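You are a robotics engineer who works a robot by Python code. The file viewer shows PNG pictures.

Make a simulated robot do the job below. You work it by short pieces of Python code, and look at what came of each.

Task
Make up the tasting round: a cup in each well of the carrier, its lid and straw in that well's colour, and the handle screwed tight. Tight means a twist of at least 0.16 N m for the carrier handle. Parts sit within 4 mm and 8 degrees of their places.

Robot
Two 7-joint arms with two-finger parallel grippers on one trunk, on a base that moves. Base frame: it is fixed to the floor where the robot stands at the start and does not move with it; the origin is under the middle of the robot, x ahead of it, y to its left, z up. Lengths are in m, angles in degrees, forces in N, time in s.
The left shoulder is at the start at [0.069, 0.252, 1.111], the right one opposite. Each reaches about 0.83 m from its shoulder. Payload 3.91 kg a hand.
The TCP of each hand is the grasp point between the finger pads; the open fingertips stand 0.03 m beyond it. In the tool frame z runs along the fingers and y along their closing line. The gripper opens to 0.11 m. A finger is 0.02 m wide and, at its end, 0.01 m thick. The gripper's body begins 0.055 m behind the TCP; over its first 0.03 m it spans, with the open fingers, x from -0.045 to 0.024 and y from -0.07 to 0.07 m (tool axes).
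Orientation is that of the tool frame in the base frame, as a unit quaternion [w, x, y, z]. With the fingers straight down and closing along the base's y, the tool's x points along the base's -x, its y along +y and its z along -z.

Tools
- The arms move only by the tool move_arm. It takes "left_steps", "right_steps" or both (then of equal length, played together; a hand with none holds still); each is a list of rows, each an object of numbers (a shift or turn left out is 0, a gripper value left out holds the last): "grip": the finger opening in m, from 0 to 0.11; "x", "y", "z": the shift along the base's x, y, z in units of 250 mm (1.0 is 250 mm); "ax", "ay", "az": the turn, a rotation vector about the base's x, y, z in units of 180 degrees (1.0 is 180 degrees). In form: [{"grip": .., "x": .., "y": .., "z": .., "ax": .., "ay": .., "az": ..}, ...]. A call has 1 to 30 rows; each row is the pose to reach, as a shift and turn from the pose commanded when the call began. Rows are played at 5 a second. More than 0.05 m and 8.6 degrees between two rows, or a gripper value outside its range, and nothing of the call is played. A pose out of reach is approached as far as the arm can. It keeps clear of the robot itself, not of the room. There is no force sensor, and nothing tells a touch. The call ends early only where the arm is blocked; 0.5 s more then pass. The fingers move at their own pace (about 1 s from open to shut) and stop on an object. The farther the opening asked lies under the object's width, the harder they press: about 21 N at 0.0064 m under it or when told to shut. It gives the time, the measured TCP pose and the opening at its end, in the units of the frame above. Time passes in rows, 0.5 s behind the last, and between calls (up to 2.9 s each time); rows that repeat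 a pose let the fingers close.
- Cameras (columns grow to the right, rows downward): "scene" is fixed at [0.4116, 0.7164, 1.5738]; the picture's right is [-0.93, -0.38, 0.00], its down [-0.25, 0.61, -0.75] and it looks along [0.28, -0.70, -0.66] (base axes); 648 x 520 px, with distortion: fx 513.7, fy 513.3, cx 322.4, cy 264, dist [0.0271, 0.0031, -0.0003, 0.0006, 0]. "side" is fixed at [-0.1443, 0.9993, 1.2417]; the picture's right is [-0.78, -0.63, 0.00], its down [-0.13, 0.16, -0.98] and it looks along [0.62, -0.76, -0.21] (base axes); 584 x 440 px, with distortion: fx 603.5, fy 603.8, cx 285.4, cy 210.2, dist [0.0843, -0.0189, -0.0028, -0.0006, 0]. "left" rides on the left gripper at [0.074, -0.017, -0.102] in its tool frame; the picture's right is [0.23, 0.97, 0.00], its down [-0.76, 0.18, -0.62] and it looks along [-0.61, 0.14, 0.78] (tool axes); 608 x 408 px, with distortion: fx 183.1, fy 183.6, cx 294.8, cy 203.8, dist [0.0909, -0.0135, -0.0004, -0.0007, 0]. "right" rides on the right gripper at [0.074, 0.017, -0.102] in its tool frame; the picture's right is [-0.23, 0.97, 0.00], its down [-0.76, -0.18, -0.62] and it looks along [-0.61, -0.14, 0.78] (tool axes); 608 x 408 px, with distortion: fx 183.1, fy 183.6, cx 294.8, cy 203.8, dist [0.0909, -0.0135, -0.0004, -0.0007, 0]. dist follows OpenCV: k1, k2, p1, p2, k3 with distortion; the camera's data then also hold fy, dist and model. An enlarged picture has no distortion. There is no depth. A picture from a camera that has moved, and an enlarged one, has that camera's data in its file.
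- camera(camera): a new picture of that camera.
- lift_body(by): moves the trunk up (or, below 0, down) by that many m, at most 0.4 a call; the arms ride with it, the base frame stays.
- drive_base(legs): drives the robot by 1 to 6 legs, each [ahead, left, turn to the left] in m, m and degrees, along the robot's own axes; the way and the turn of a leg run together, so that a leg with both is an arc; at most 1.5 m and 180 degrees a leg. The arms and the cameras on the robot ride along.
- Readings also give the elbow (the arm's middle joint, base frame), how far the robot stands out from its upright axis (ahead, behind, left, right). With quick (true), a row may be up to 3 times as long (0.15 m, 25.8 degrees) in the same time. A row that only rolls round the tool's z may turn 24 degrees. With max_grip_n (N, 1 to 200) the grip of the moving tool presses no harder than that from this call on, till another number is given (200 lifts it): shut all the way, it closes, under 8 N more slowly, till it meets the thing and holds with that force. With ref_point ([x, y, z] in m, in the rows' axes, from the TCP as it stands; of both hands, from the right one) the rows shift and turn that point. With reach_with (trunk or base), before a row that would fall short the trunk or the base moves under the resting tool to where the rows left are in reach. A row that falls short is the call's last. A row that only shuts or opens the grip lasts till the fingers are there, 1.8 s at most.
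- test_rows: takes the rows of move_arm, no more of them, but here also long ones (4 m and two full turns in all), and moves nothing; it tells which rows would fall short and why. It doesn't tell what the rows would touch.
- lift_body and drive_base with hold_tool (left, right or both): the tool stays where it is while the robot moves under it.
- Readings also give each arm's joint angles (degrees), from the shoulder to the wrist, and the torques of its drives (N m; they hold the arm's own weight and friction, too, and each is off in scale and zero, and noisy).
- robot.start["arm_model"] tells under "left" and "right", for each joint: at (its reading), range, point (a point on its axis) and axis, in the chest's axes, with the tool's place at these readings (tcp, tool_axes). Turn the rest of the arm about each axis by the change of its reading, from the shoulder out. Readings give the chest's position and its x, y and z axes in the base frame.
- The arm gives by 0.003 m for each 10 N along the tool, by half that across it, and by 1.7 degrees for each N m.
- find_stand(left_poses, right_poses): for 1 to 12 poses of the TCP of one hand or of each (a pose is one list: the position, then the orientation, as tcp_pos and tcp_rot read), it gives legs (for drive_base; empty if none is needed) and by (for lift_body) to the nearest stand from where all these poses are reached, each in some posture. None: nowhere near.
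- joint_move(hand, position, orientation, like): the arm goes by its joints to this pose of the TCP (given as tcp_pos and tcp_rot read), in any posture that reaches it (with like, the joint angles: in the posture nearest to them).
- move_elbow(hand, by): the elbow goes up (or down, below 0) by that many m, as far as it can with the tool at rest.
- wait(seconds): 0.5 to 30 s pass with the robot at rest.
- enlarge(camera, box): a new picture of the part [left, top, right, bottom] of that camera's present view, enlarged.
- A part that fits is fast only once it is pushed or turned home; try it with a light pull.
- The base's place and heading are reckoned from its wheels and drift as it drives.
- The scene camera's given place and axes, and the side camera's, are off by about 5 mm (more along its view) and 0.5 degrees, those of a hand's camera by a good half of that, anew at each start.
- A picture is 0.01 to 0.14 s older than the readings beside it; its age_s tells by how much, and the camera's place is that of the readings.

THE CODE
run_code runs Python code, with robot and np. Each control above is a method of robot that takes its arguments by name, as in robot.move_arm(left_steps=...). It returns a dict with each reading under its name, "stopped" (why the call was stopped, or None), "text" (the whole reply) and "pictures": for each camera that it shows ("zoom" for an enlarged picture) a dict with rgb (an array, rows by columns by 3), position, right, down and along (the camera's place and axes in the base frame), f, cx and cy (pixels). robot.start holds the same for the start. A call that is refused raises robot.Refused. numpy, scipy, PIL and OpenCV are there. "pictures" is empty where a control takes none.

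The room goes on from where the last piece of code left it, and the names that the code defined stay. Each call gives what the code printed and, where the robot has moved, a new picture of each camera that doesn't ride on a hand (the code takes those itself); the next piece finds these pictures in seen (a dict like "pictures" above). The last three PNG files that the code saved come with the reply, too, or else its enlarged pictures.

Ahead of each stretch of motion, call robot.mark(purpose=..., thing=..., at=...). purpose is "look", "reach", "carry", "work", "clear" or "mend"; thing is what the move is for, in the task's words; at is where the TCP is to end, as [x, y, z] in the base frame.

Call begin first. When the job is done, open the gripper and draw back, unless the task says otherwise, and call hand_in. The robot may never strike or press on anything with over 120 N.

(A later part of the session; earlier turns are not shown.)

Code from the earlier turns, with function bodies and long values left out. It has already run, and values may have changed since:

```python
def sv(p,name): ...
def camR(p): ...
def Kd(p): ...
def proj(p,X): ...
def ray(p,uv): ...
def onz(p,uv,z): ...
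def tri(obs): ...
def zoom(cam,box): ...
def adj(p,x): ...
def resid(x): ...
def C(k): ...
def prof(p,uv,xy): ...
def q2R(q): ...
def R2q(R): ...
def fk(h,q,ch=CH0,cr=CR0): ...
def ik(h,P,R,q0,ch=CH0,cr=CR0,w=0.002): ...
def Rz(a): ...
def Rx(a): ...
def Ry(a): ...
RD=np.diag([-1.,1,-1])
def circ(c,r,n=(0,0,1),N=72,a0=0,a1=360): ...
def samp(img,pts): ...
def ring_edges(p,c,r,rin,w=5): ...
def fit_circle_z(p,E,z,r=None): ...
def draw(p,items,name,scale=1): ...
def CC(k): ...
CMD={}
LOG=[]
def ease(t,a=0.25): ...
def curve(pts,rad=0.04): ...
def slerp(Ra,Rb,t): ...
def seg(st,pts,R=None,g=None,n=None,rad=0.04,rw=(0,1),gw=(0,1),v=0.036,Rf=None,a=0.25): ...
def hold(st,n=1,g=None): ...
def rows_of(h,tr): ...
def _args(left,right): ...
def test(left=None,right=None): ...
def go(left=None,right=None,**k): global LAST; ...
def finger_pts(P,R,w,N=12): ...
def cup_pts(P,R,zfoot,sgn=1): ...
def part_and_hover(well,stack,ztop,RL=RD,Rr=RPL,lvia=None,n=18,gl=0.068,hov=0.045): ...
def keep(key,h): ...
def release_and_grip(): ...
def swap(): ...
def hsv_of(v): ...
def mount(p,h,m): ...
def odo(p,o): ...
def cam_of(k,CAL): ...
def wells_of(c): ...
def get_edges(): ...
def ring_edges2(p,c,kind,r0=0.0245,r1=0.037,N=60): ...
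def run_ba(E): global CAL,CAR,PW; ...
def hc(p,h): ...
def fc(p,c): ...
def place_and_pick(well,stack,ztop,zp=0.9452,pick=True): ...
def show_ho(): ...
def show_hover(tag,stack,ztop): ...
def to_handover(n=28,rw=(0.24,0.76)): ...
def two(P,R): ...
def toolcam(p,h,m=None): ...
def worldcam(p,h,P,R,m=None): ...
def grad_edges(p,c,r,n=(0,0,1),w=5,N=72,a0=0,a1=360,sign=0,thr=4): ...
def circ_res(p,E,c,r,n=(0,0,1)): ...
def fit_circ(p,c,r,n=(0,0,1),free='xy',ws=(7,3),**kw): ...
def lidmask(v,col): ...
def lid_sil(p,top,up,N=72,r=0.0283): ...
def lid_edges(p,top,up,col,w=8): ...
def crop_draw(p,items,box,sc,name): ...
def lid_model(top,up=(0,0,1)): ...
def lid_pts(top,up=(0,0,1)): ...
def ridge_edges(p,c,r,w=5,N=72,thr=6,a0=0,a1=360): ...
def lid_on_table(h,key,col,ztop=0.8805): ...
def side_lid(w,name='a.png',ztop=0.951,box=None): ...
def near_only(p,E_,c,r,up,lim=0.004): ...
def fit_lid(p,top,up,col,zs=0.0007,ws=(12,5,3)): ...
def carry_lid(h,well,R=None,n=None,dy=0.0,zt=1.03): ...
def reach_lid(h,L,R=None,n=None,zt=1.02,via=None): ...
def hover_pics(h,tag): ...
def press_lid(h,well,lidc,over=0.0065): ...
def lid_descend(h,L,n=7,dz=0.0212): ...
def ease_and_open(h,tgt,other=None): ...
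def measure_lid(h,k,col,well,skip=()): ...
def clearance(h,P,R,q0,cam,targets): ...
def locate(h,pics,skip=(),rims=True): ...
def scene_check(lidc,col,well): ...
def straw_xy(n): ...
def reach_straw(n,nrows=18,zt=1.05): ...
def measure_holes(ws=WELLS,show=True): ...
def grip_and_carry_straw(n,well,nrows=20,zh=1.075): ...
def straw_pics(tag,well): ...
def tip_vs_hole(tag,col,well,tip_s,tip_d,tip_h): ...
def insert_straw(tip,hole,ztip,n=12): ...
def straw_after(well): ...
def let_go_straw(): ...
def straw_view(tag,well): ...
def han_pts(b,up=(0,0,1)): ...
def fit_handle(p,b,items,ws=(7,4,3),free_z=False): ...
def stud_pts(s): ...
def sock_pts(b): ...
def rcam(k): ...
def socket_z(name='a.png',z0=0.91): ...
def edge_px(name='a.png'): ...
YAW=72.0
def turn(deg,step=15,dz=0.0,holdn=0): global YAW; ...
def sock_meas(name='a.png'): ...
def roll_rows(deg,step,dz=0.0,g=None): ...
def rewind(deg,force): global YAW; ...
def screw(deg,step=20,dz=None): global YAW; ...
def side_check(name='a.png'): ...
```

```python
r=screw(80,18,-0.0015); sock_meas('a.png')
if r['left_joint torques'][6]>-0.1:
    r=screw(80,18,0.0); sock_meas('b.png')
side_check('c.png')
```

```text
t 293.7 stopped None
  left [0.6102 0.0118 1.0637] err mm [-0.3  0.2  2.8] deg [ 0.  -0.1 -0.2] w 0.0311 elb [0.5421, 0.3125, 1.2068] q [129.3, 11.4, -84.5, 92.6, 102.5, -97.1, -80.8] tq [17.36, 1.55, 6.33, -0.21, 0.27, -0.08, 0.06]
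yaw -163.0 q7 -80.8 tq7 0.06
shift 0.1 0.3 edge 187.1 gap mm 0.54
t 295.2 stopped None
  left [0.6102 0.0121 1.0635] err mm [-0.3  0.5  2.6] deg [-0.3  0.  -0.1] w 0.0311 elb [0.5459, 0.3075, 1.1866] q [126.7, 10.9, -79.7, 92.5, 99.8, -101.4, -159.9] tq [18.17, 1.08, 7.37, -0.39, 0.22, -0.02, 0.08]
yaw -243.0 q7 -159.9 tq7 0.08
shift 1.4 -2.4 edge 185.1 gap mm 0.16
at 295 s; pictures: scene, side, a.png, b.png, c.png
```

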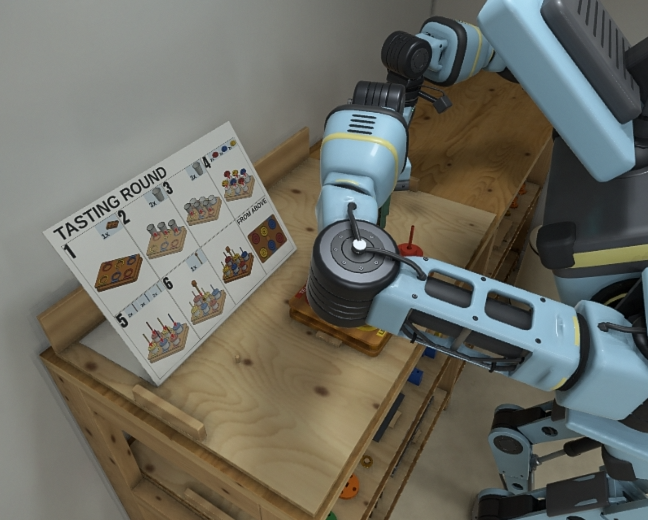

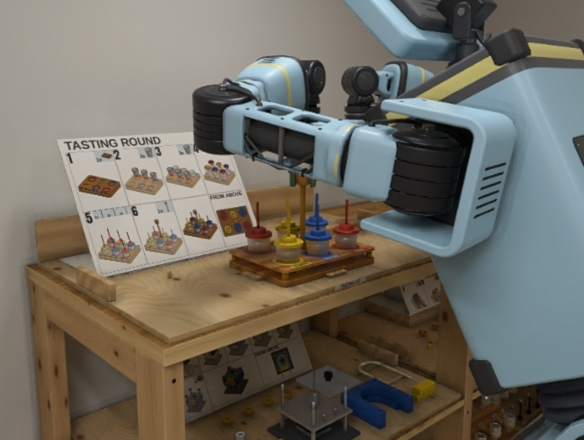

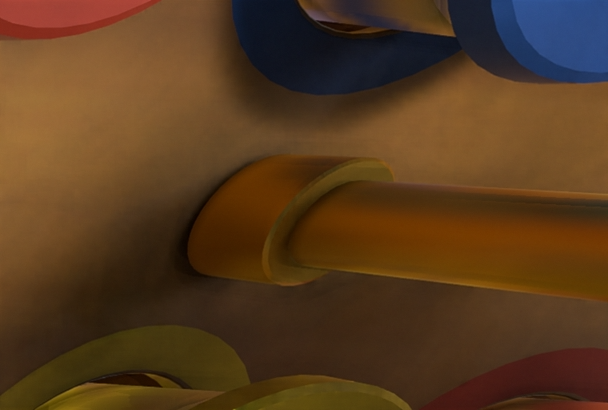

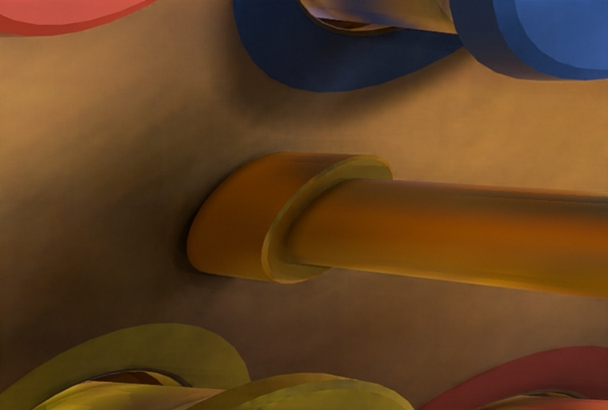

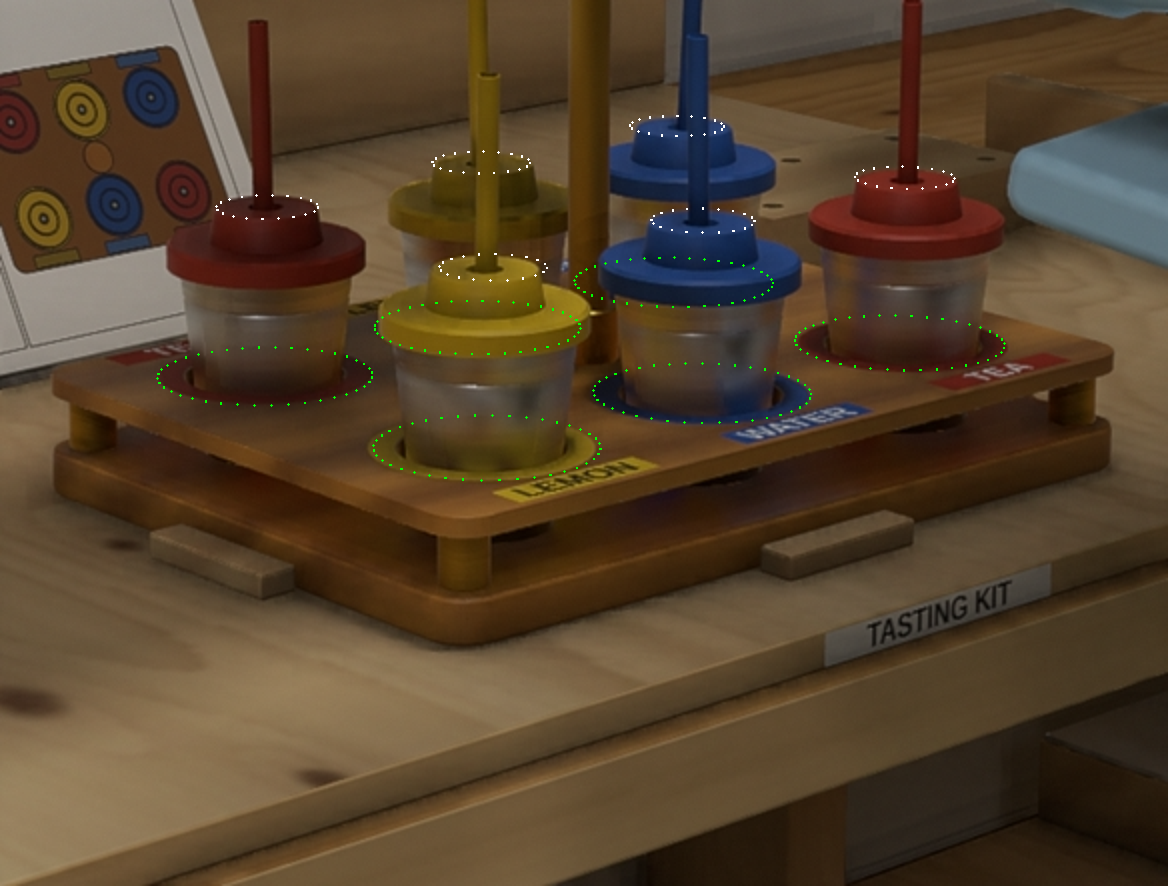

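```python
r=rewind(260,14)
sock_meas('a.png')
r=screw(45,15,-0.002); sock_meas('b.png')
side_check('c.png')
```

```text
t 300.0 stopped None
  left [0.61   0.0123 1.061 ] err mm [-0.5  0.7  0.1] deg [-0.1 -0.   0.2] w 0.031 elb [0.5209, 0.3057, 1.2658] q [141.8, 11.0, -99.7, 92.8, 114.1, -84.5, 95.6] tq [18.84, 3.23, 7.6, -2.34, 0.29, 0.03, 0.08]
shift 6.0 -0.8 edge 184.8 gap mm 0.11
t 301.4 stopped None
  left [0.61   0.0127 1.0609] err mm [-0.5  1.1  2. ] deg [-0.1  0.1 -0.4] w 0.031 elb [0.5294, 0.311, 1.2499] q [139.1, 11.5, -95.3, 92.7, 111.1, -88.3, 51.4] tq [17.11, 2.28, 7.24, -1.54, 0.28, 0.16, -0.03]
yaw -28.0 q7 51.4 tq7 -0.03
shift 4.0 0.1 edge 184.3 gap mm 0.01
at 301 s; pictures: scene, side, a.png, b.png, c.png
```

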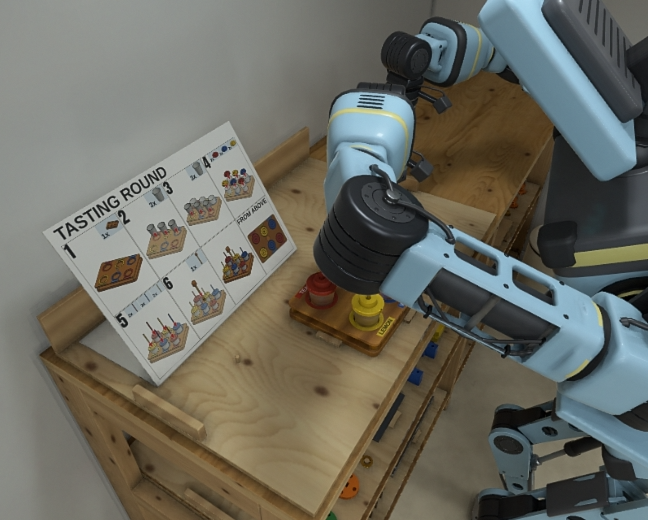

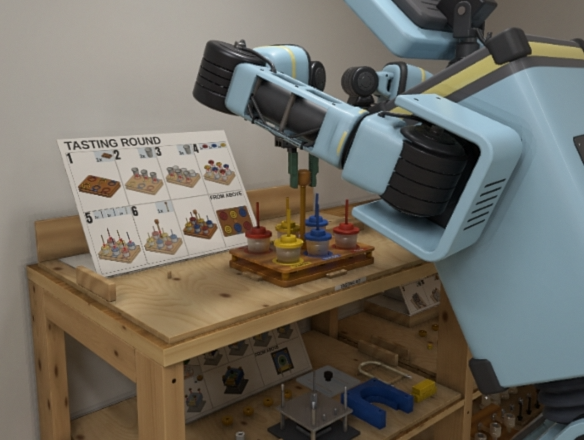

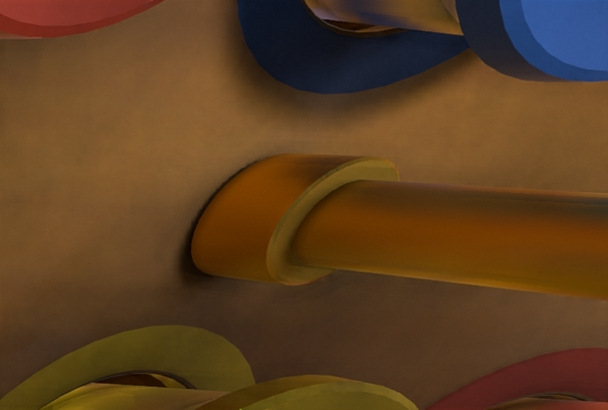

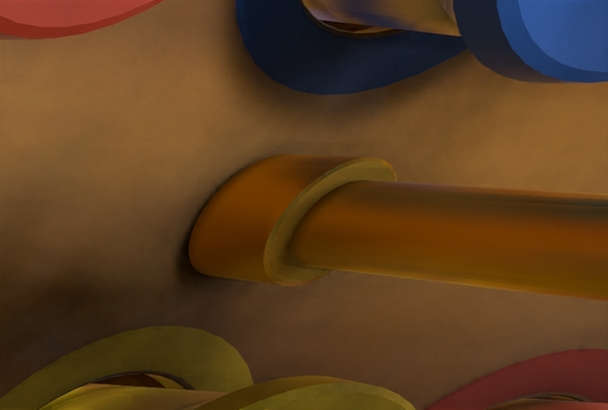

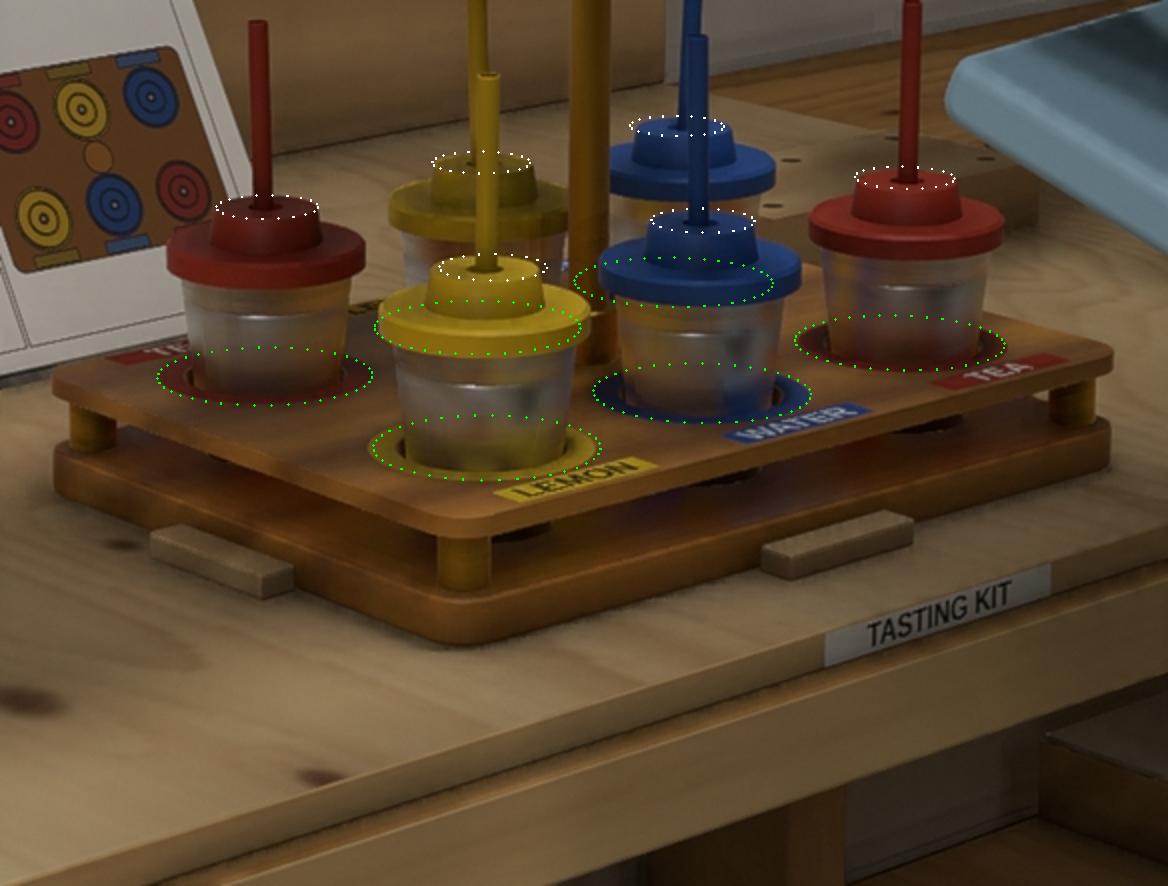

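```python
def tq(n=6):
    v=[]
    for i in range(n):
        r=robot.camera(camera='left')
        if 'left_joint torques' not in r: print('no torques',list(r)); return None
        v.append(r['left_joint torques'][6])
    print('tq7',v,'mean',np.mean(v).round(3),'clock',r.get('clock')); return np.mean(v)
tq(3)
r=screw(25,12,0.0); tq(); sock_meas('b.png')
side_check('c.png')
```

```text
no torques ['stopped', 'text', 'taken', 'pictures']
t 302.3 stopped None
  left [0.61   0.0131 1.0615] err mm [-0.5  1.5  2.6] deg [0.1 0.1 0. ] w 0.031 elb [0.5324, 0.3084, 1.2398] q [137.2, 11.6, -92.9, 92.7, 109.4, -90.3, 27.4] tq [17.01, 2.14, 7.08, -0.49, 0.19, 0.18, 0.01]
yaw -53.0 q7 27.4 tq7 0.01
no torques ['stopped', 'text', 'taken', 'pictures']
shift 4.6 0.9 edge 183.8 gap mm -0.09
at 302 s; pictures: scene, side, b.png, c.png
```

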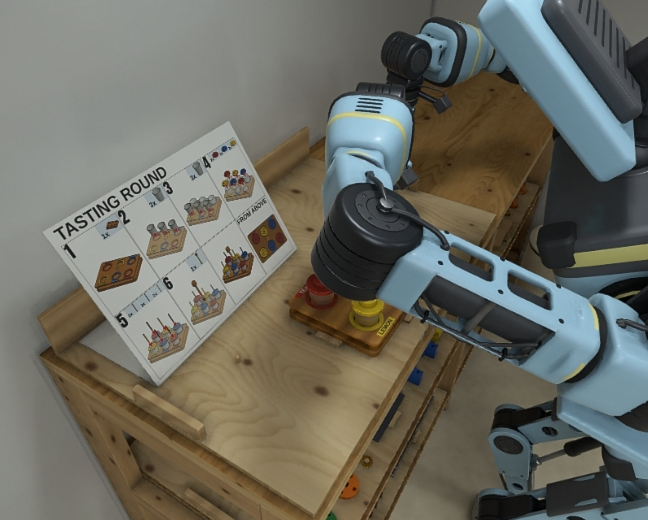

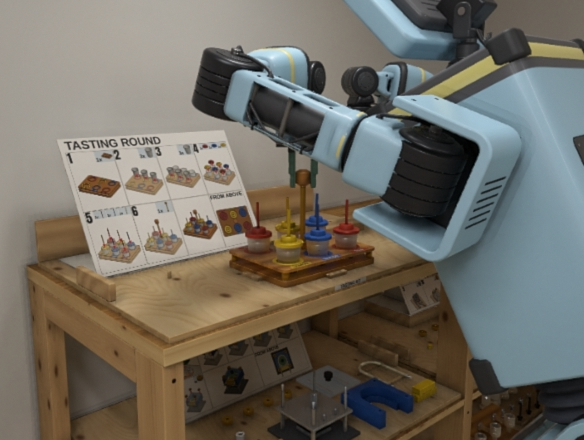

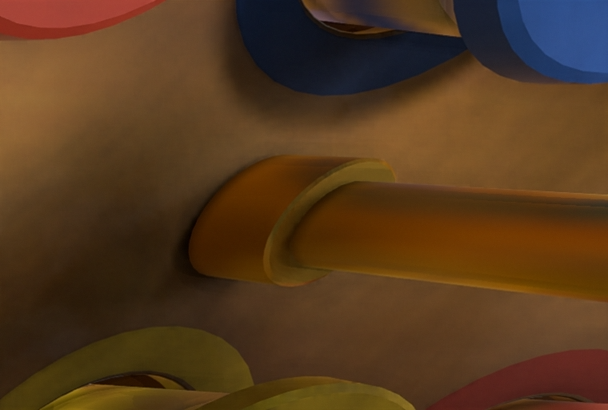

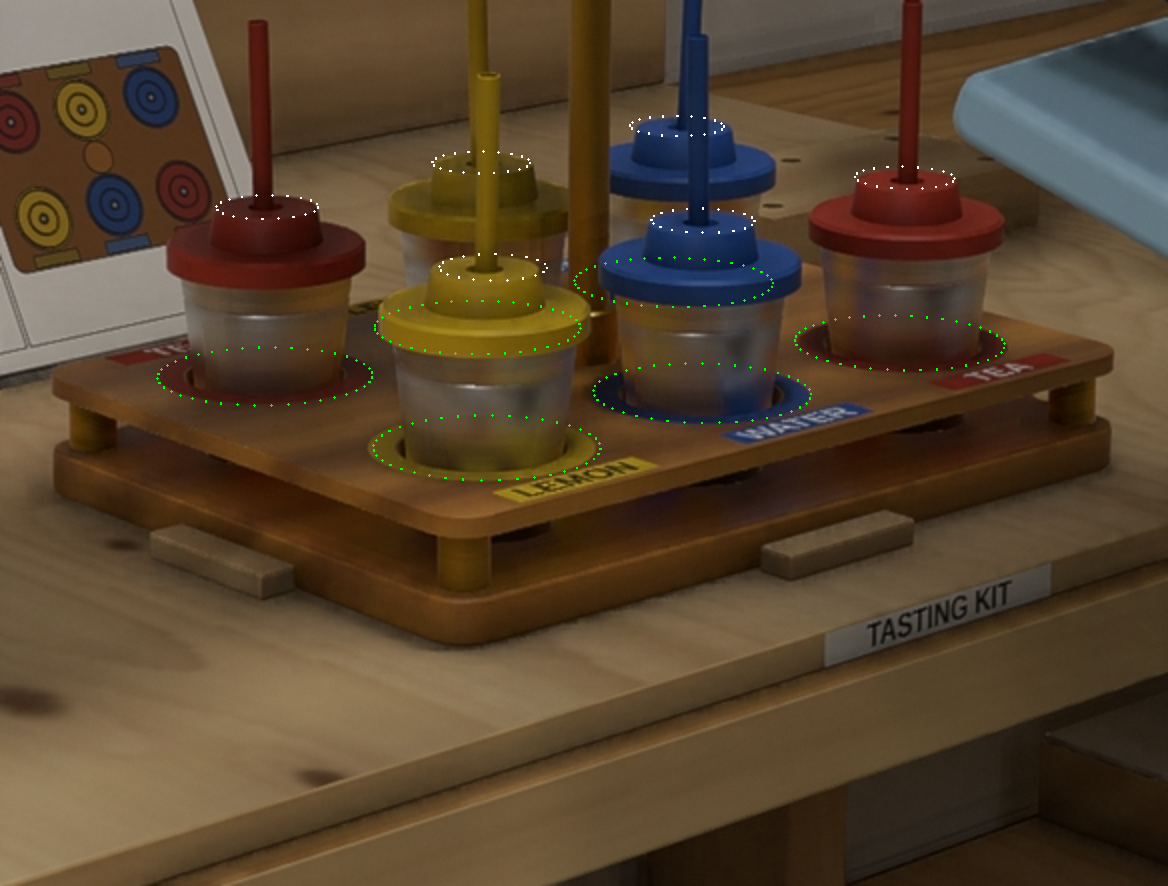

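```python
for i in range(5):
    r=screw(36,15,0.0); sock_meas('b.png')
    if r['left_joint torques'][6]<-0.06: break
side_check('c.png')
```

```text
t 303.2 stopped None
  left [0.6103 0.0133 1.0613] err mm [-0.2  1.7  2.4] deg [ 0.1 -0.1 -0.3] w 0.031 elb [0.5365, 0.3099, 1.2229] q [132.3, 11.8, -89.0, 92.9, 105.3, -93.2, -7.8] tq [16.91, 1.72, 6.6, -0.28, 0.26, 0.19, -0.01]
yaw -89.0 q7 -7.8 tq7 -0.01
shift 8.3 0.3 edge 183.0 gap mm -0.24
t 304.1 stopped None
  left [0.6106 0.0124 1.0599] err mm [0.1 0.8 1. ] deg [-0.  -0.2 -0.1] w 0.031 elb [0.5442, 0.3103, 1.2102] q [129.2, 11.5, -85.2, 92.8, 102.4, -96.5, -42.8] tq [16.88, -0.03, 7.17, 0.11, 0.64, 0.21, -0.02]
yaw -125.0 q7 -42.8 tq7 -0.02
shift 5.7 -1.5 edge 182.8 gap mm -0.28
t 305.0 stopped None
  left [0.611  0.0125 1.0601] err mm [0.5 0.9 1.2] deg [-0.1 -0.   0.5] w 0.0314 elb [0.5463, 0.3073, 1.1971] q [126.4, 11.3, -82.1, 92.9, 100.0, -99.1, -77.6] tq [18.36, 1.2, 7.87, -0.17, 0.21, 0.03, -0.14]
yaw -161.0 q7 -77.6 tq7 -0.14
shift 6.0 -0.2 edge 182.2 gap mm -0.39
at 305 s; pictures: scene, side, b.png, c.png
```

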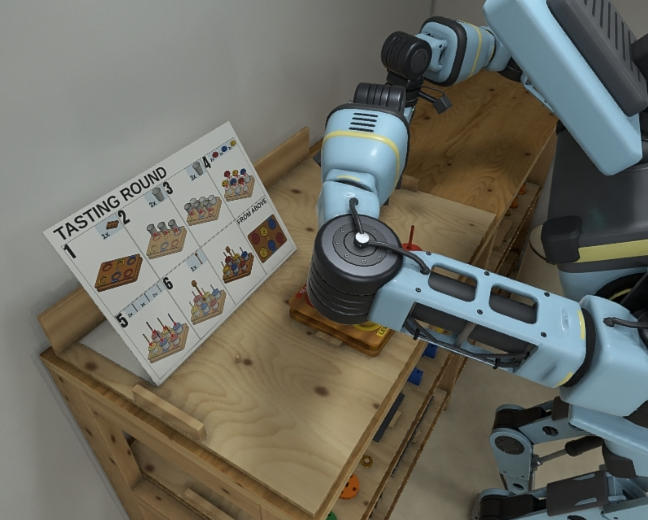

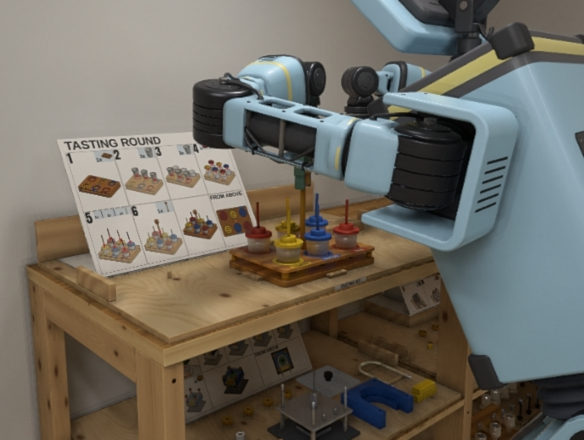

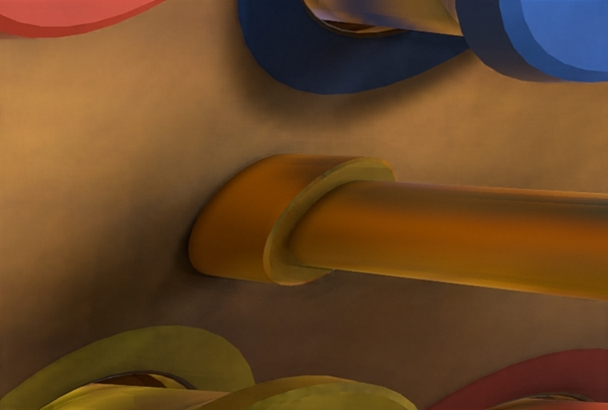

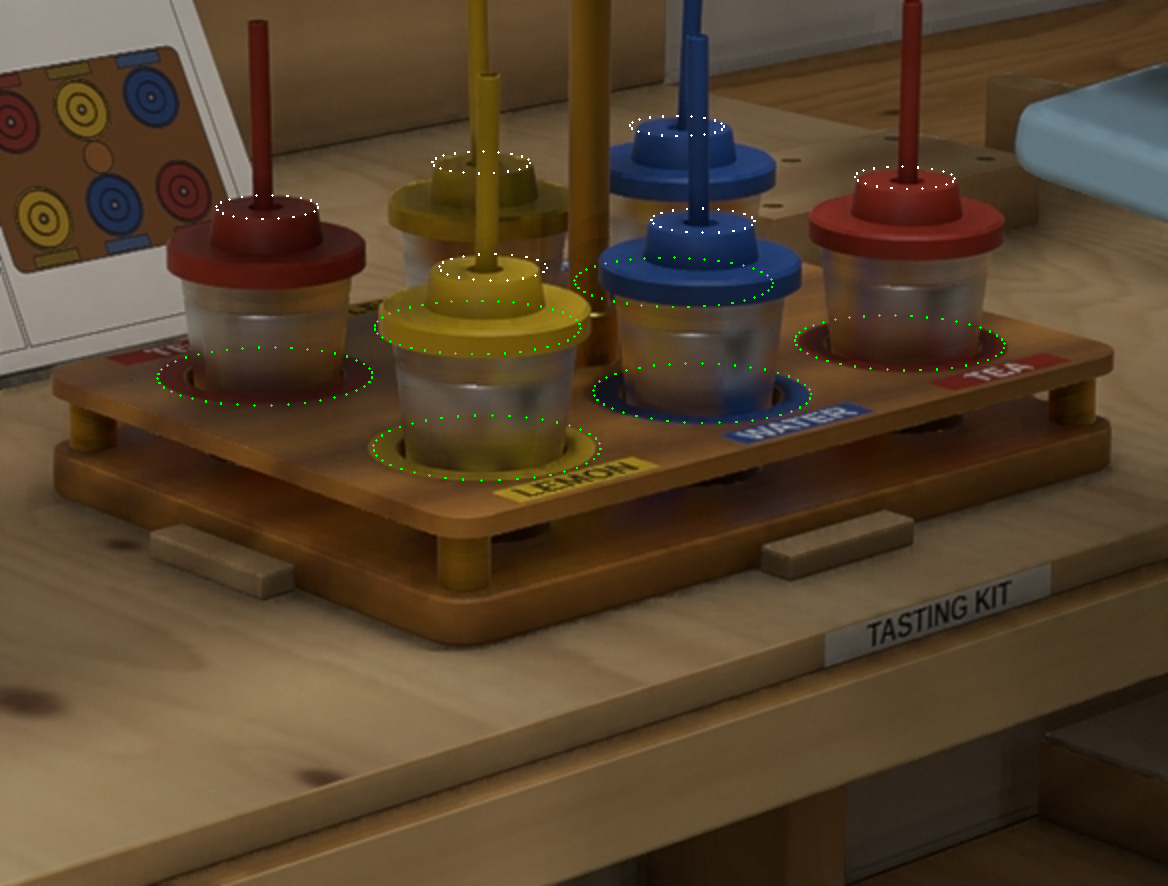

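```python
robot.mark(purpose='work',thing='carrier handle, tighten',at=(CMD['left'][0]+[0,0,-0.0015]).tolist())
st=CMD['left']; P=st[0]+[0,0,-0.0015]
tr=[[P,st[1],0.0]]*2+[[P,Rz(YAW-3)@RD,0.0],[P,Rz(YAW-6)@RD,0.0],[P,Rz(YAW-8)@RD,0.0]]
r=go(tr,max_grip_n=24); YAW-=8
print('tq7',r['left_joint torques'][6])
sock_meas('b.png'); side_check('c.png')
```

```text
t 306.4 stopped None
  left [0.6111 0.0125 1.0599] err mm [0.6 0.9 2.5] deg [-0.2 -0.1  0.4] w 0.0311 elb [0.5432, 0.3108, 1.194] q [125.9, 11.2, -81.4, 92.9, 99.4, -99.6, -85.6] tq [17.25, 0.88, 7.15, 0.15, 0.12, 0.13, -0.27]
tq7 -0.27
shift 4.3 1.1 edge 182.5 gap mm -0.33
at 306 s; pictures: scene, side, b.png, c.png
```

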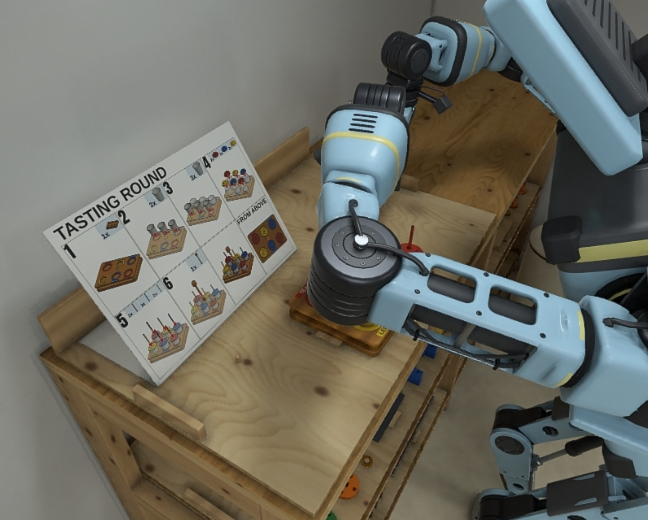

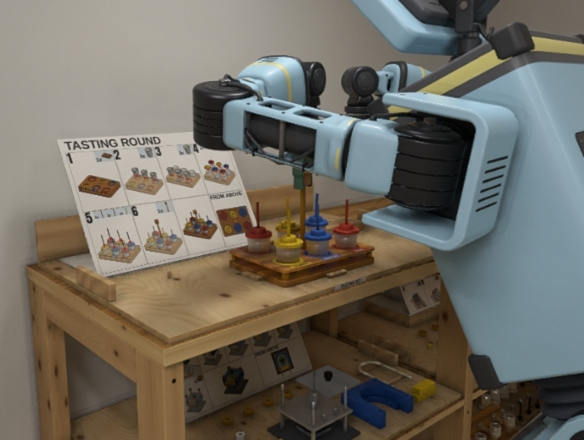

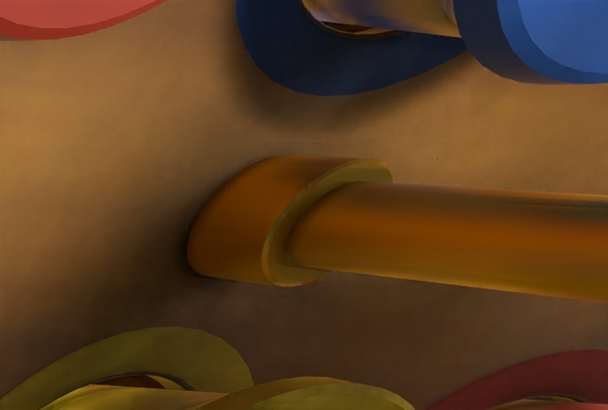

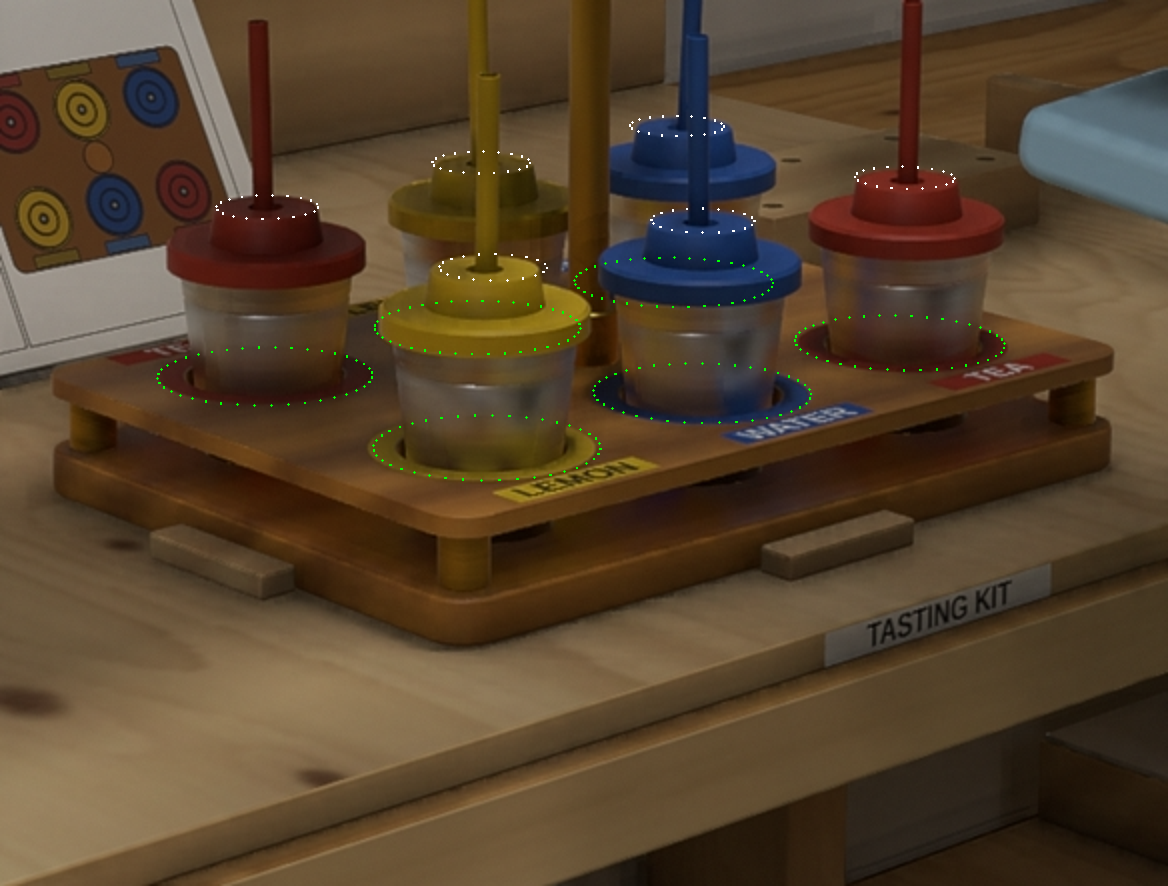

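```python
v=[]
for i in range(3):
    r=robot.wait(seconds=0.5); v.append(r['left_joint torques'][6]); print(r['clock'],r['left_joint torques'],r['left_width'],r['left_joint angles'][6])
print(np.mean(v))
print([ (round(x['clock']),x['left_joint torques'][6]) for c,x in LOG[-22:]])
```

```text
306.9 [17.85, 1.22, 6.73, -0.16, 0.23, 0.16, -0.28] 0.0309 -85.7
307.4 [17.36, 1.14, 7.03, 0.0, 0.28, 0.17, -0.26] 0.0309 -85.7
307.9 [17.9, 1.47, 6.74, 0.23, 0.24, 0.21, -0.26] 0.0309 -85.8
-0.26666666666666666
[(249, 0.06), (254, 0.05), (256, 0.09), (256, 0.06), (259, 0.03), (262, -0.01), (268, 0.1), (273, 0.07), (279, 0.05), (282, 0.02), (284, 0.0), (290, 0.12), (292, 0.05), (294, 0.06), (295, 0.08), (300, 0.08), (301, -0.03), (302, 0.01), (303, -0.01), (304, -0.02), (305, -0.14), (306, -0.27)]
at 308 s; pictures: scene, side
```

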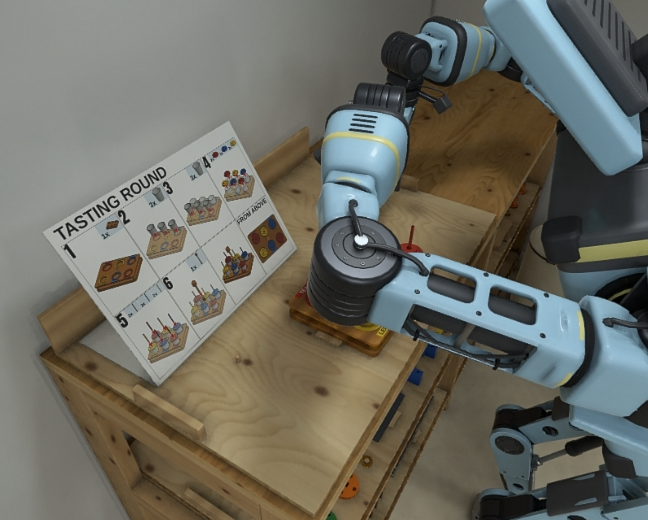

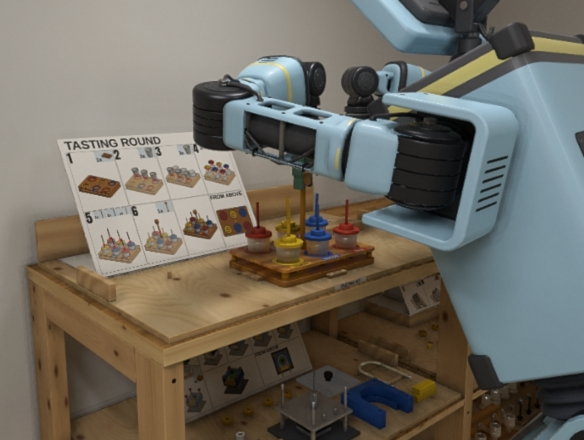

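```python
st=CMD['left']
end=np.array([0.56,0.26,1.15])
tr=hold(st,1,g=0.065)
tr+=seg(tr[-1],[np.array([st[0][0],st[0][1],1.145]),end],rad=0.025)
print(len(tr)); print(np.array([t[0] for t in tr]).round(3))
print(test(tr))
```

```text
14
[[0.61  0.012 1.057]
 [0.61  0.012 1.063]
 [0.61  0.012 1.078]
 [0.61  0.012 1.105]
 [0.61  0.016 1.137]
 [0.603 0.047 1.146]
 [0.596 0.081 1.146]
 [0.59  0.114 1.147]
 [0.583 0.147 1.148]
 [0.576 0.181 1.148]
 [0.569 0.214 1.149]
 [0.564 0.239 1.15 ]
 [0.561 0.255 1.15 ]
 [0.56  0.26  1.15 ]]
every row is in reach
{'stopped': None, 'text': 'every row is in reach', 'every row is in reach': '', 'pictures': {}}
at 308 s; pictures: scene, side
```

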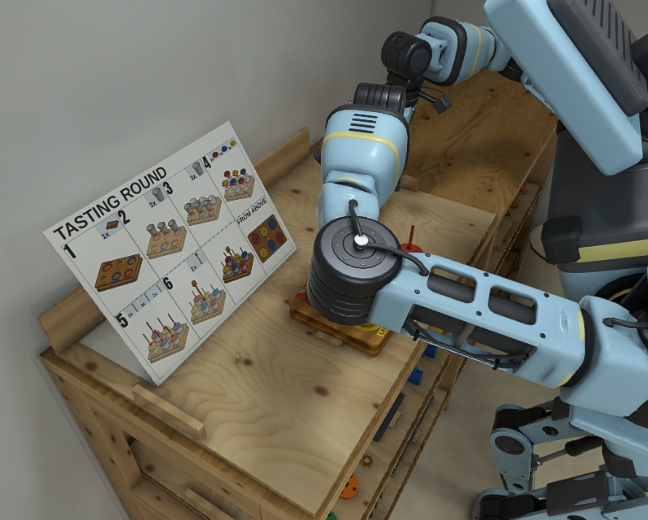

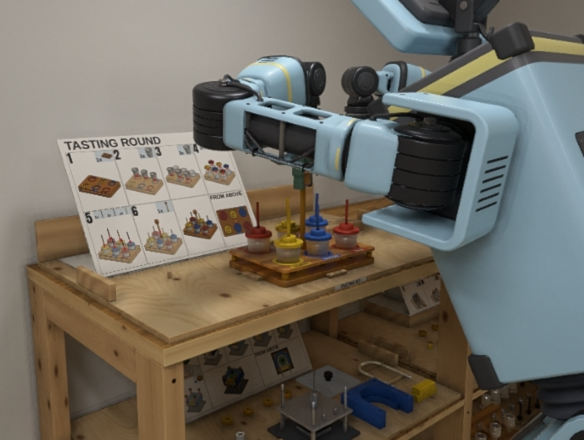

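```python
robot.mark(purpose='clear',thing='carrier handle',at=end.tolist())
r=go(tr)
side_check('a.png')
k=zoom('side',[215,150,390,300]); sv(k,'b.png')
k=zoom('scene',[270,190,460,370]); sv(k,'c.png')
```

```text
t 311.3 stopped None
  left [0.5598 0.2611 1.1497] err mm [-0.2  1.1 -0.3] deg [-0.2 -0.1  0.3] w 0.0648 elb [0.4171, 0.5183, 1.2421] q [143.9, 52.2, -85.1, 114.1, 116.7, -106.2, -102.5] tq [14.91, -2.16, 7.09, -1.88, 0.18, 0.01, 0.09]
at 311 s; pictures: scene, side, a.png, b.png, c.png
```

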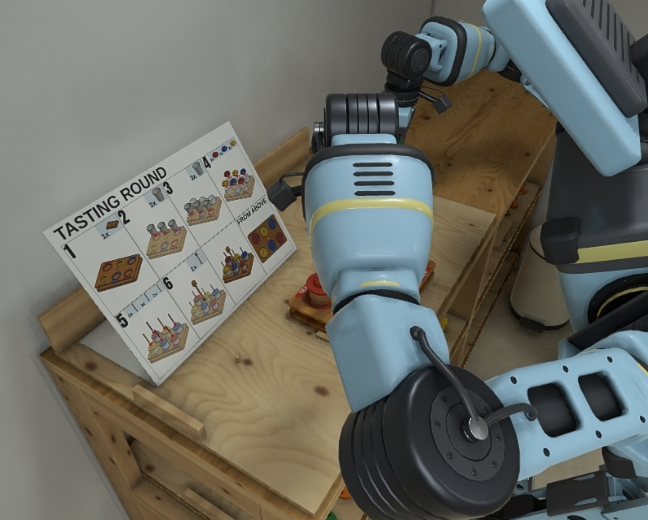

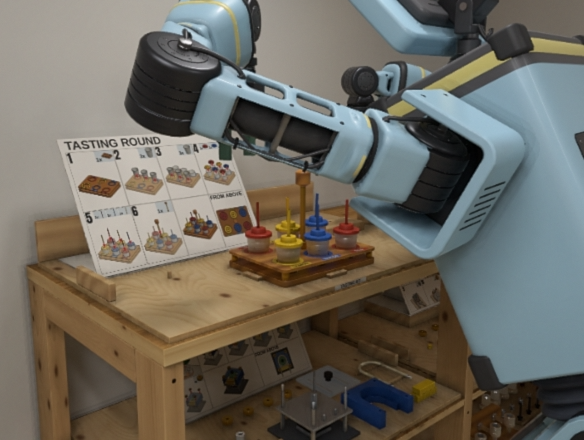

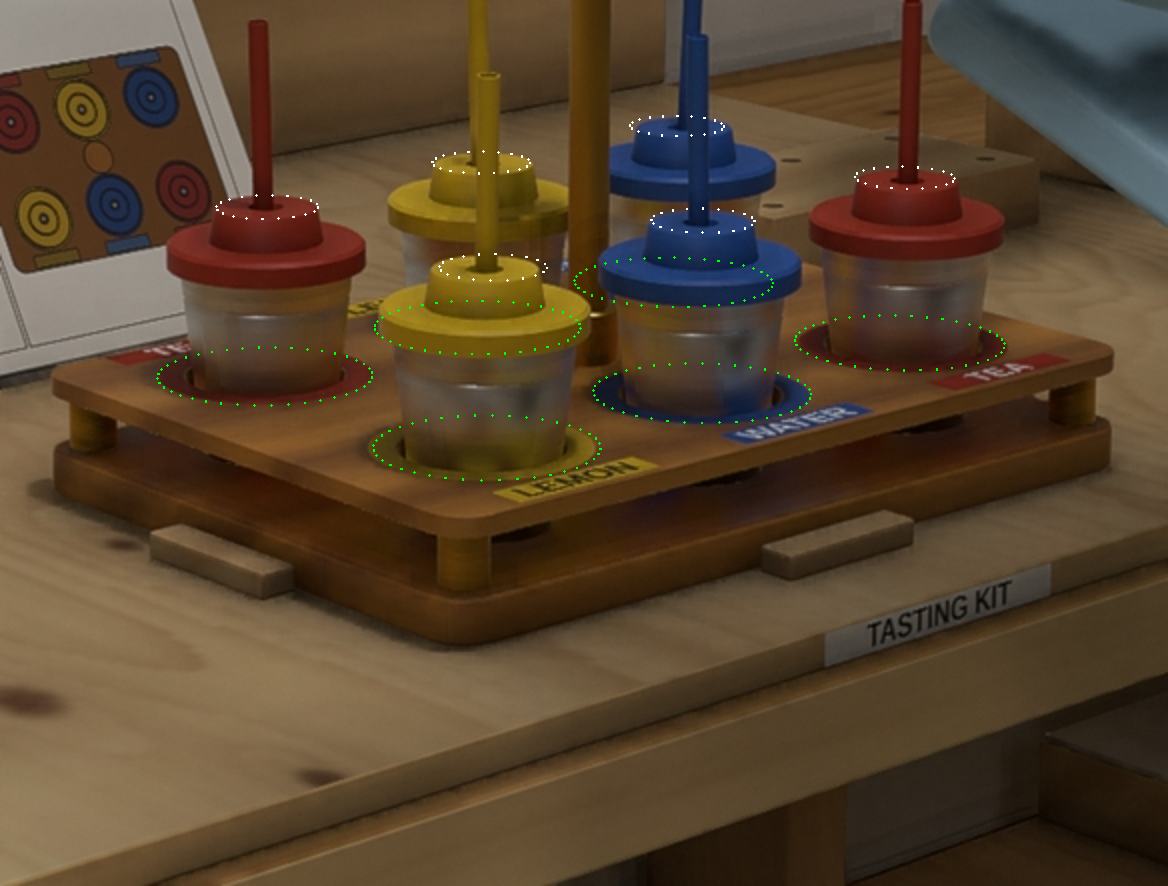

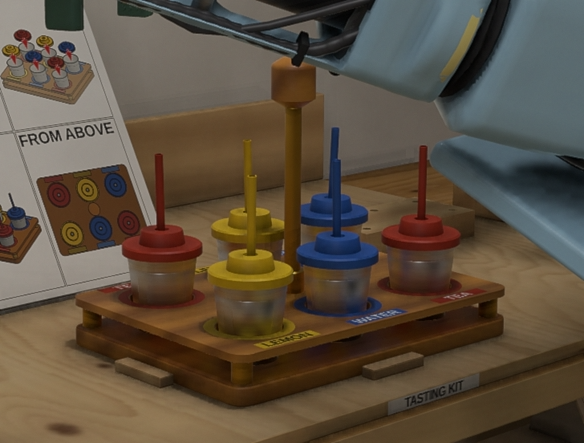

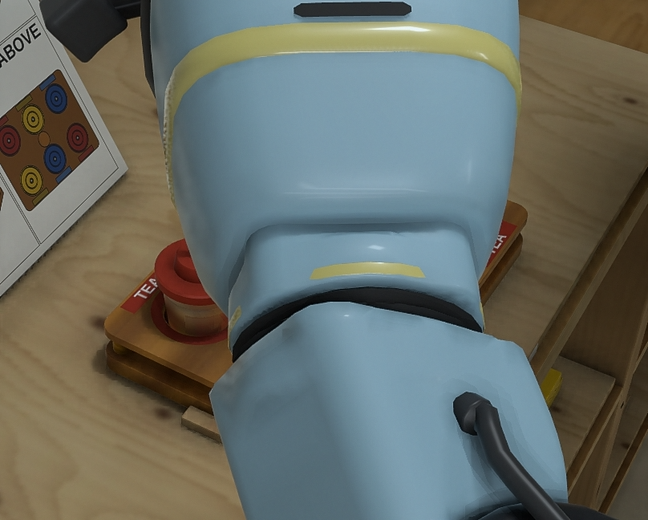

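```python
L=robot.camera(camera='left')['pictures']['left']; Rr=robot.camera(camera='right')['pictures']['right']
sv(L,'a.png'); sv(Rr,'b.png')
sock_meas('c.png')
```

```text
shift 3.5 -1.3 edge 182.1 gap mm -0.41
at 311 s; pictures: a.png, b.png, c.png
```

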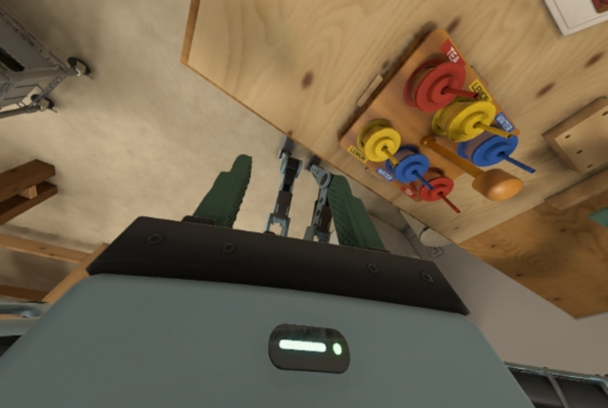

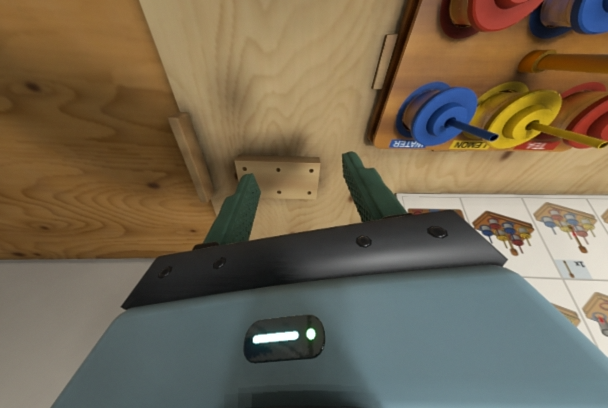

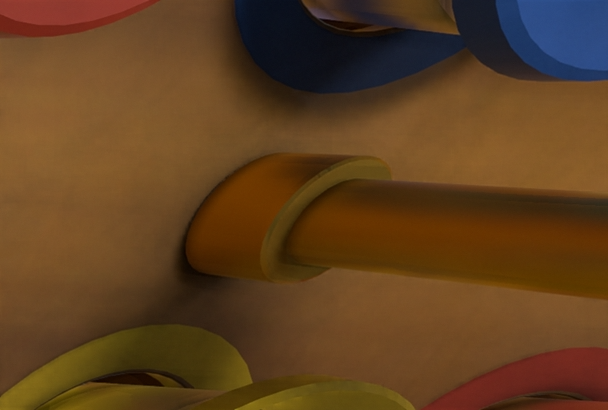

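Request:
hand_in()

```text
Handed in.
```

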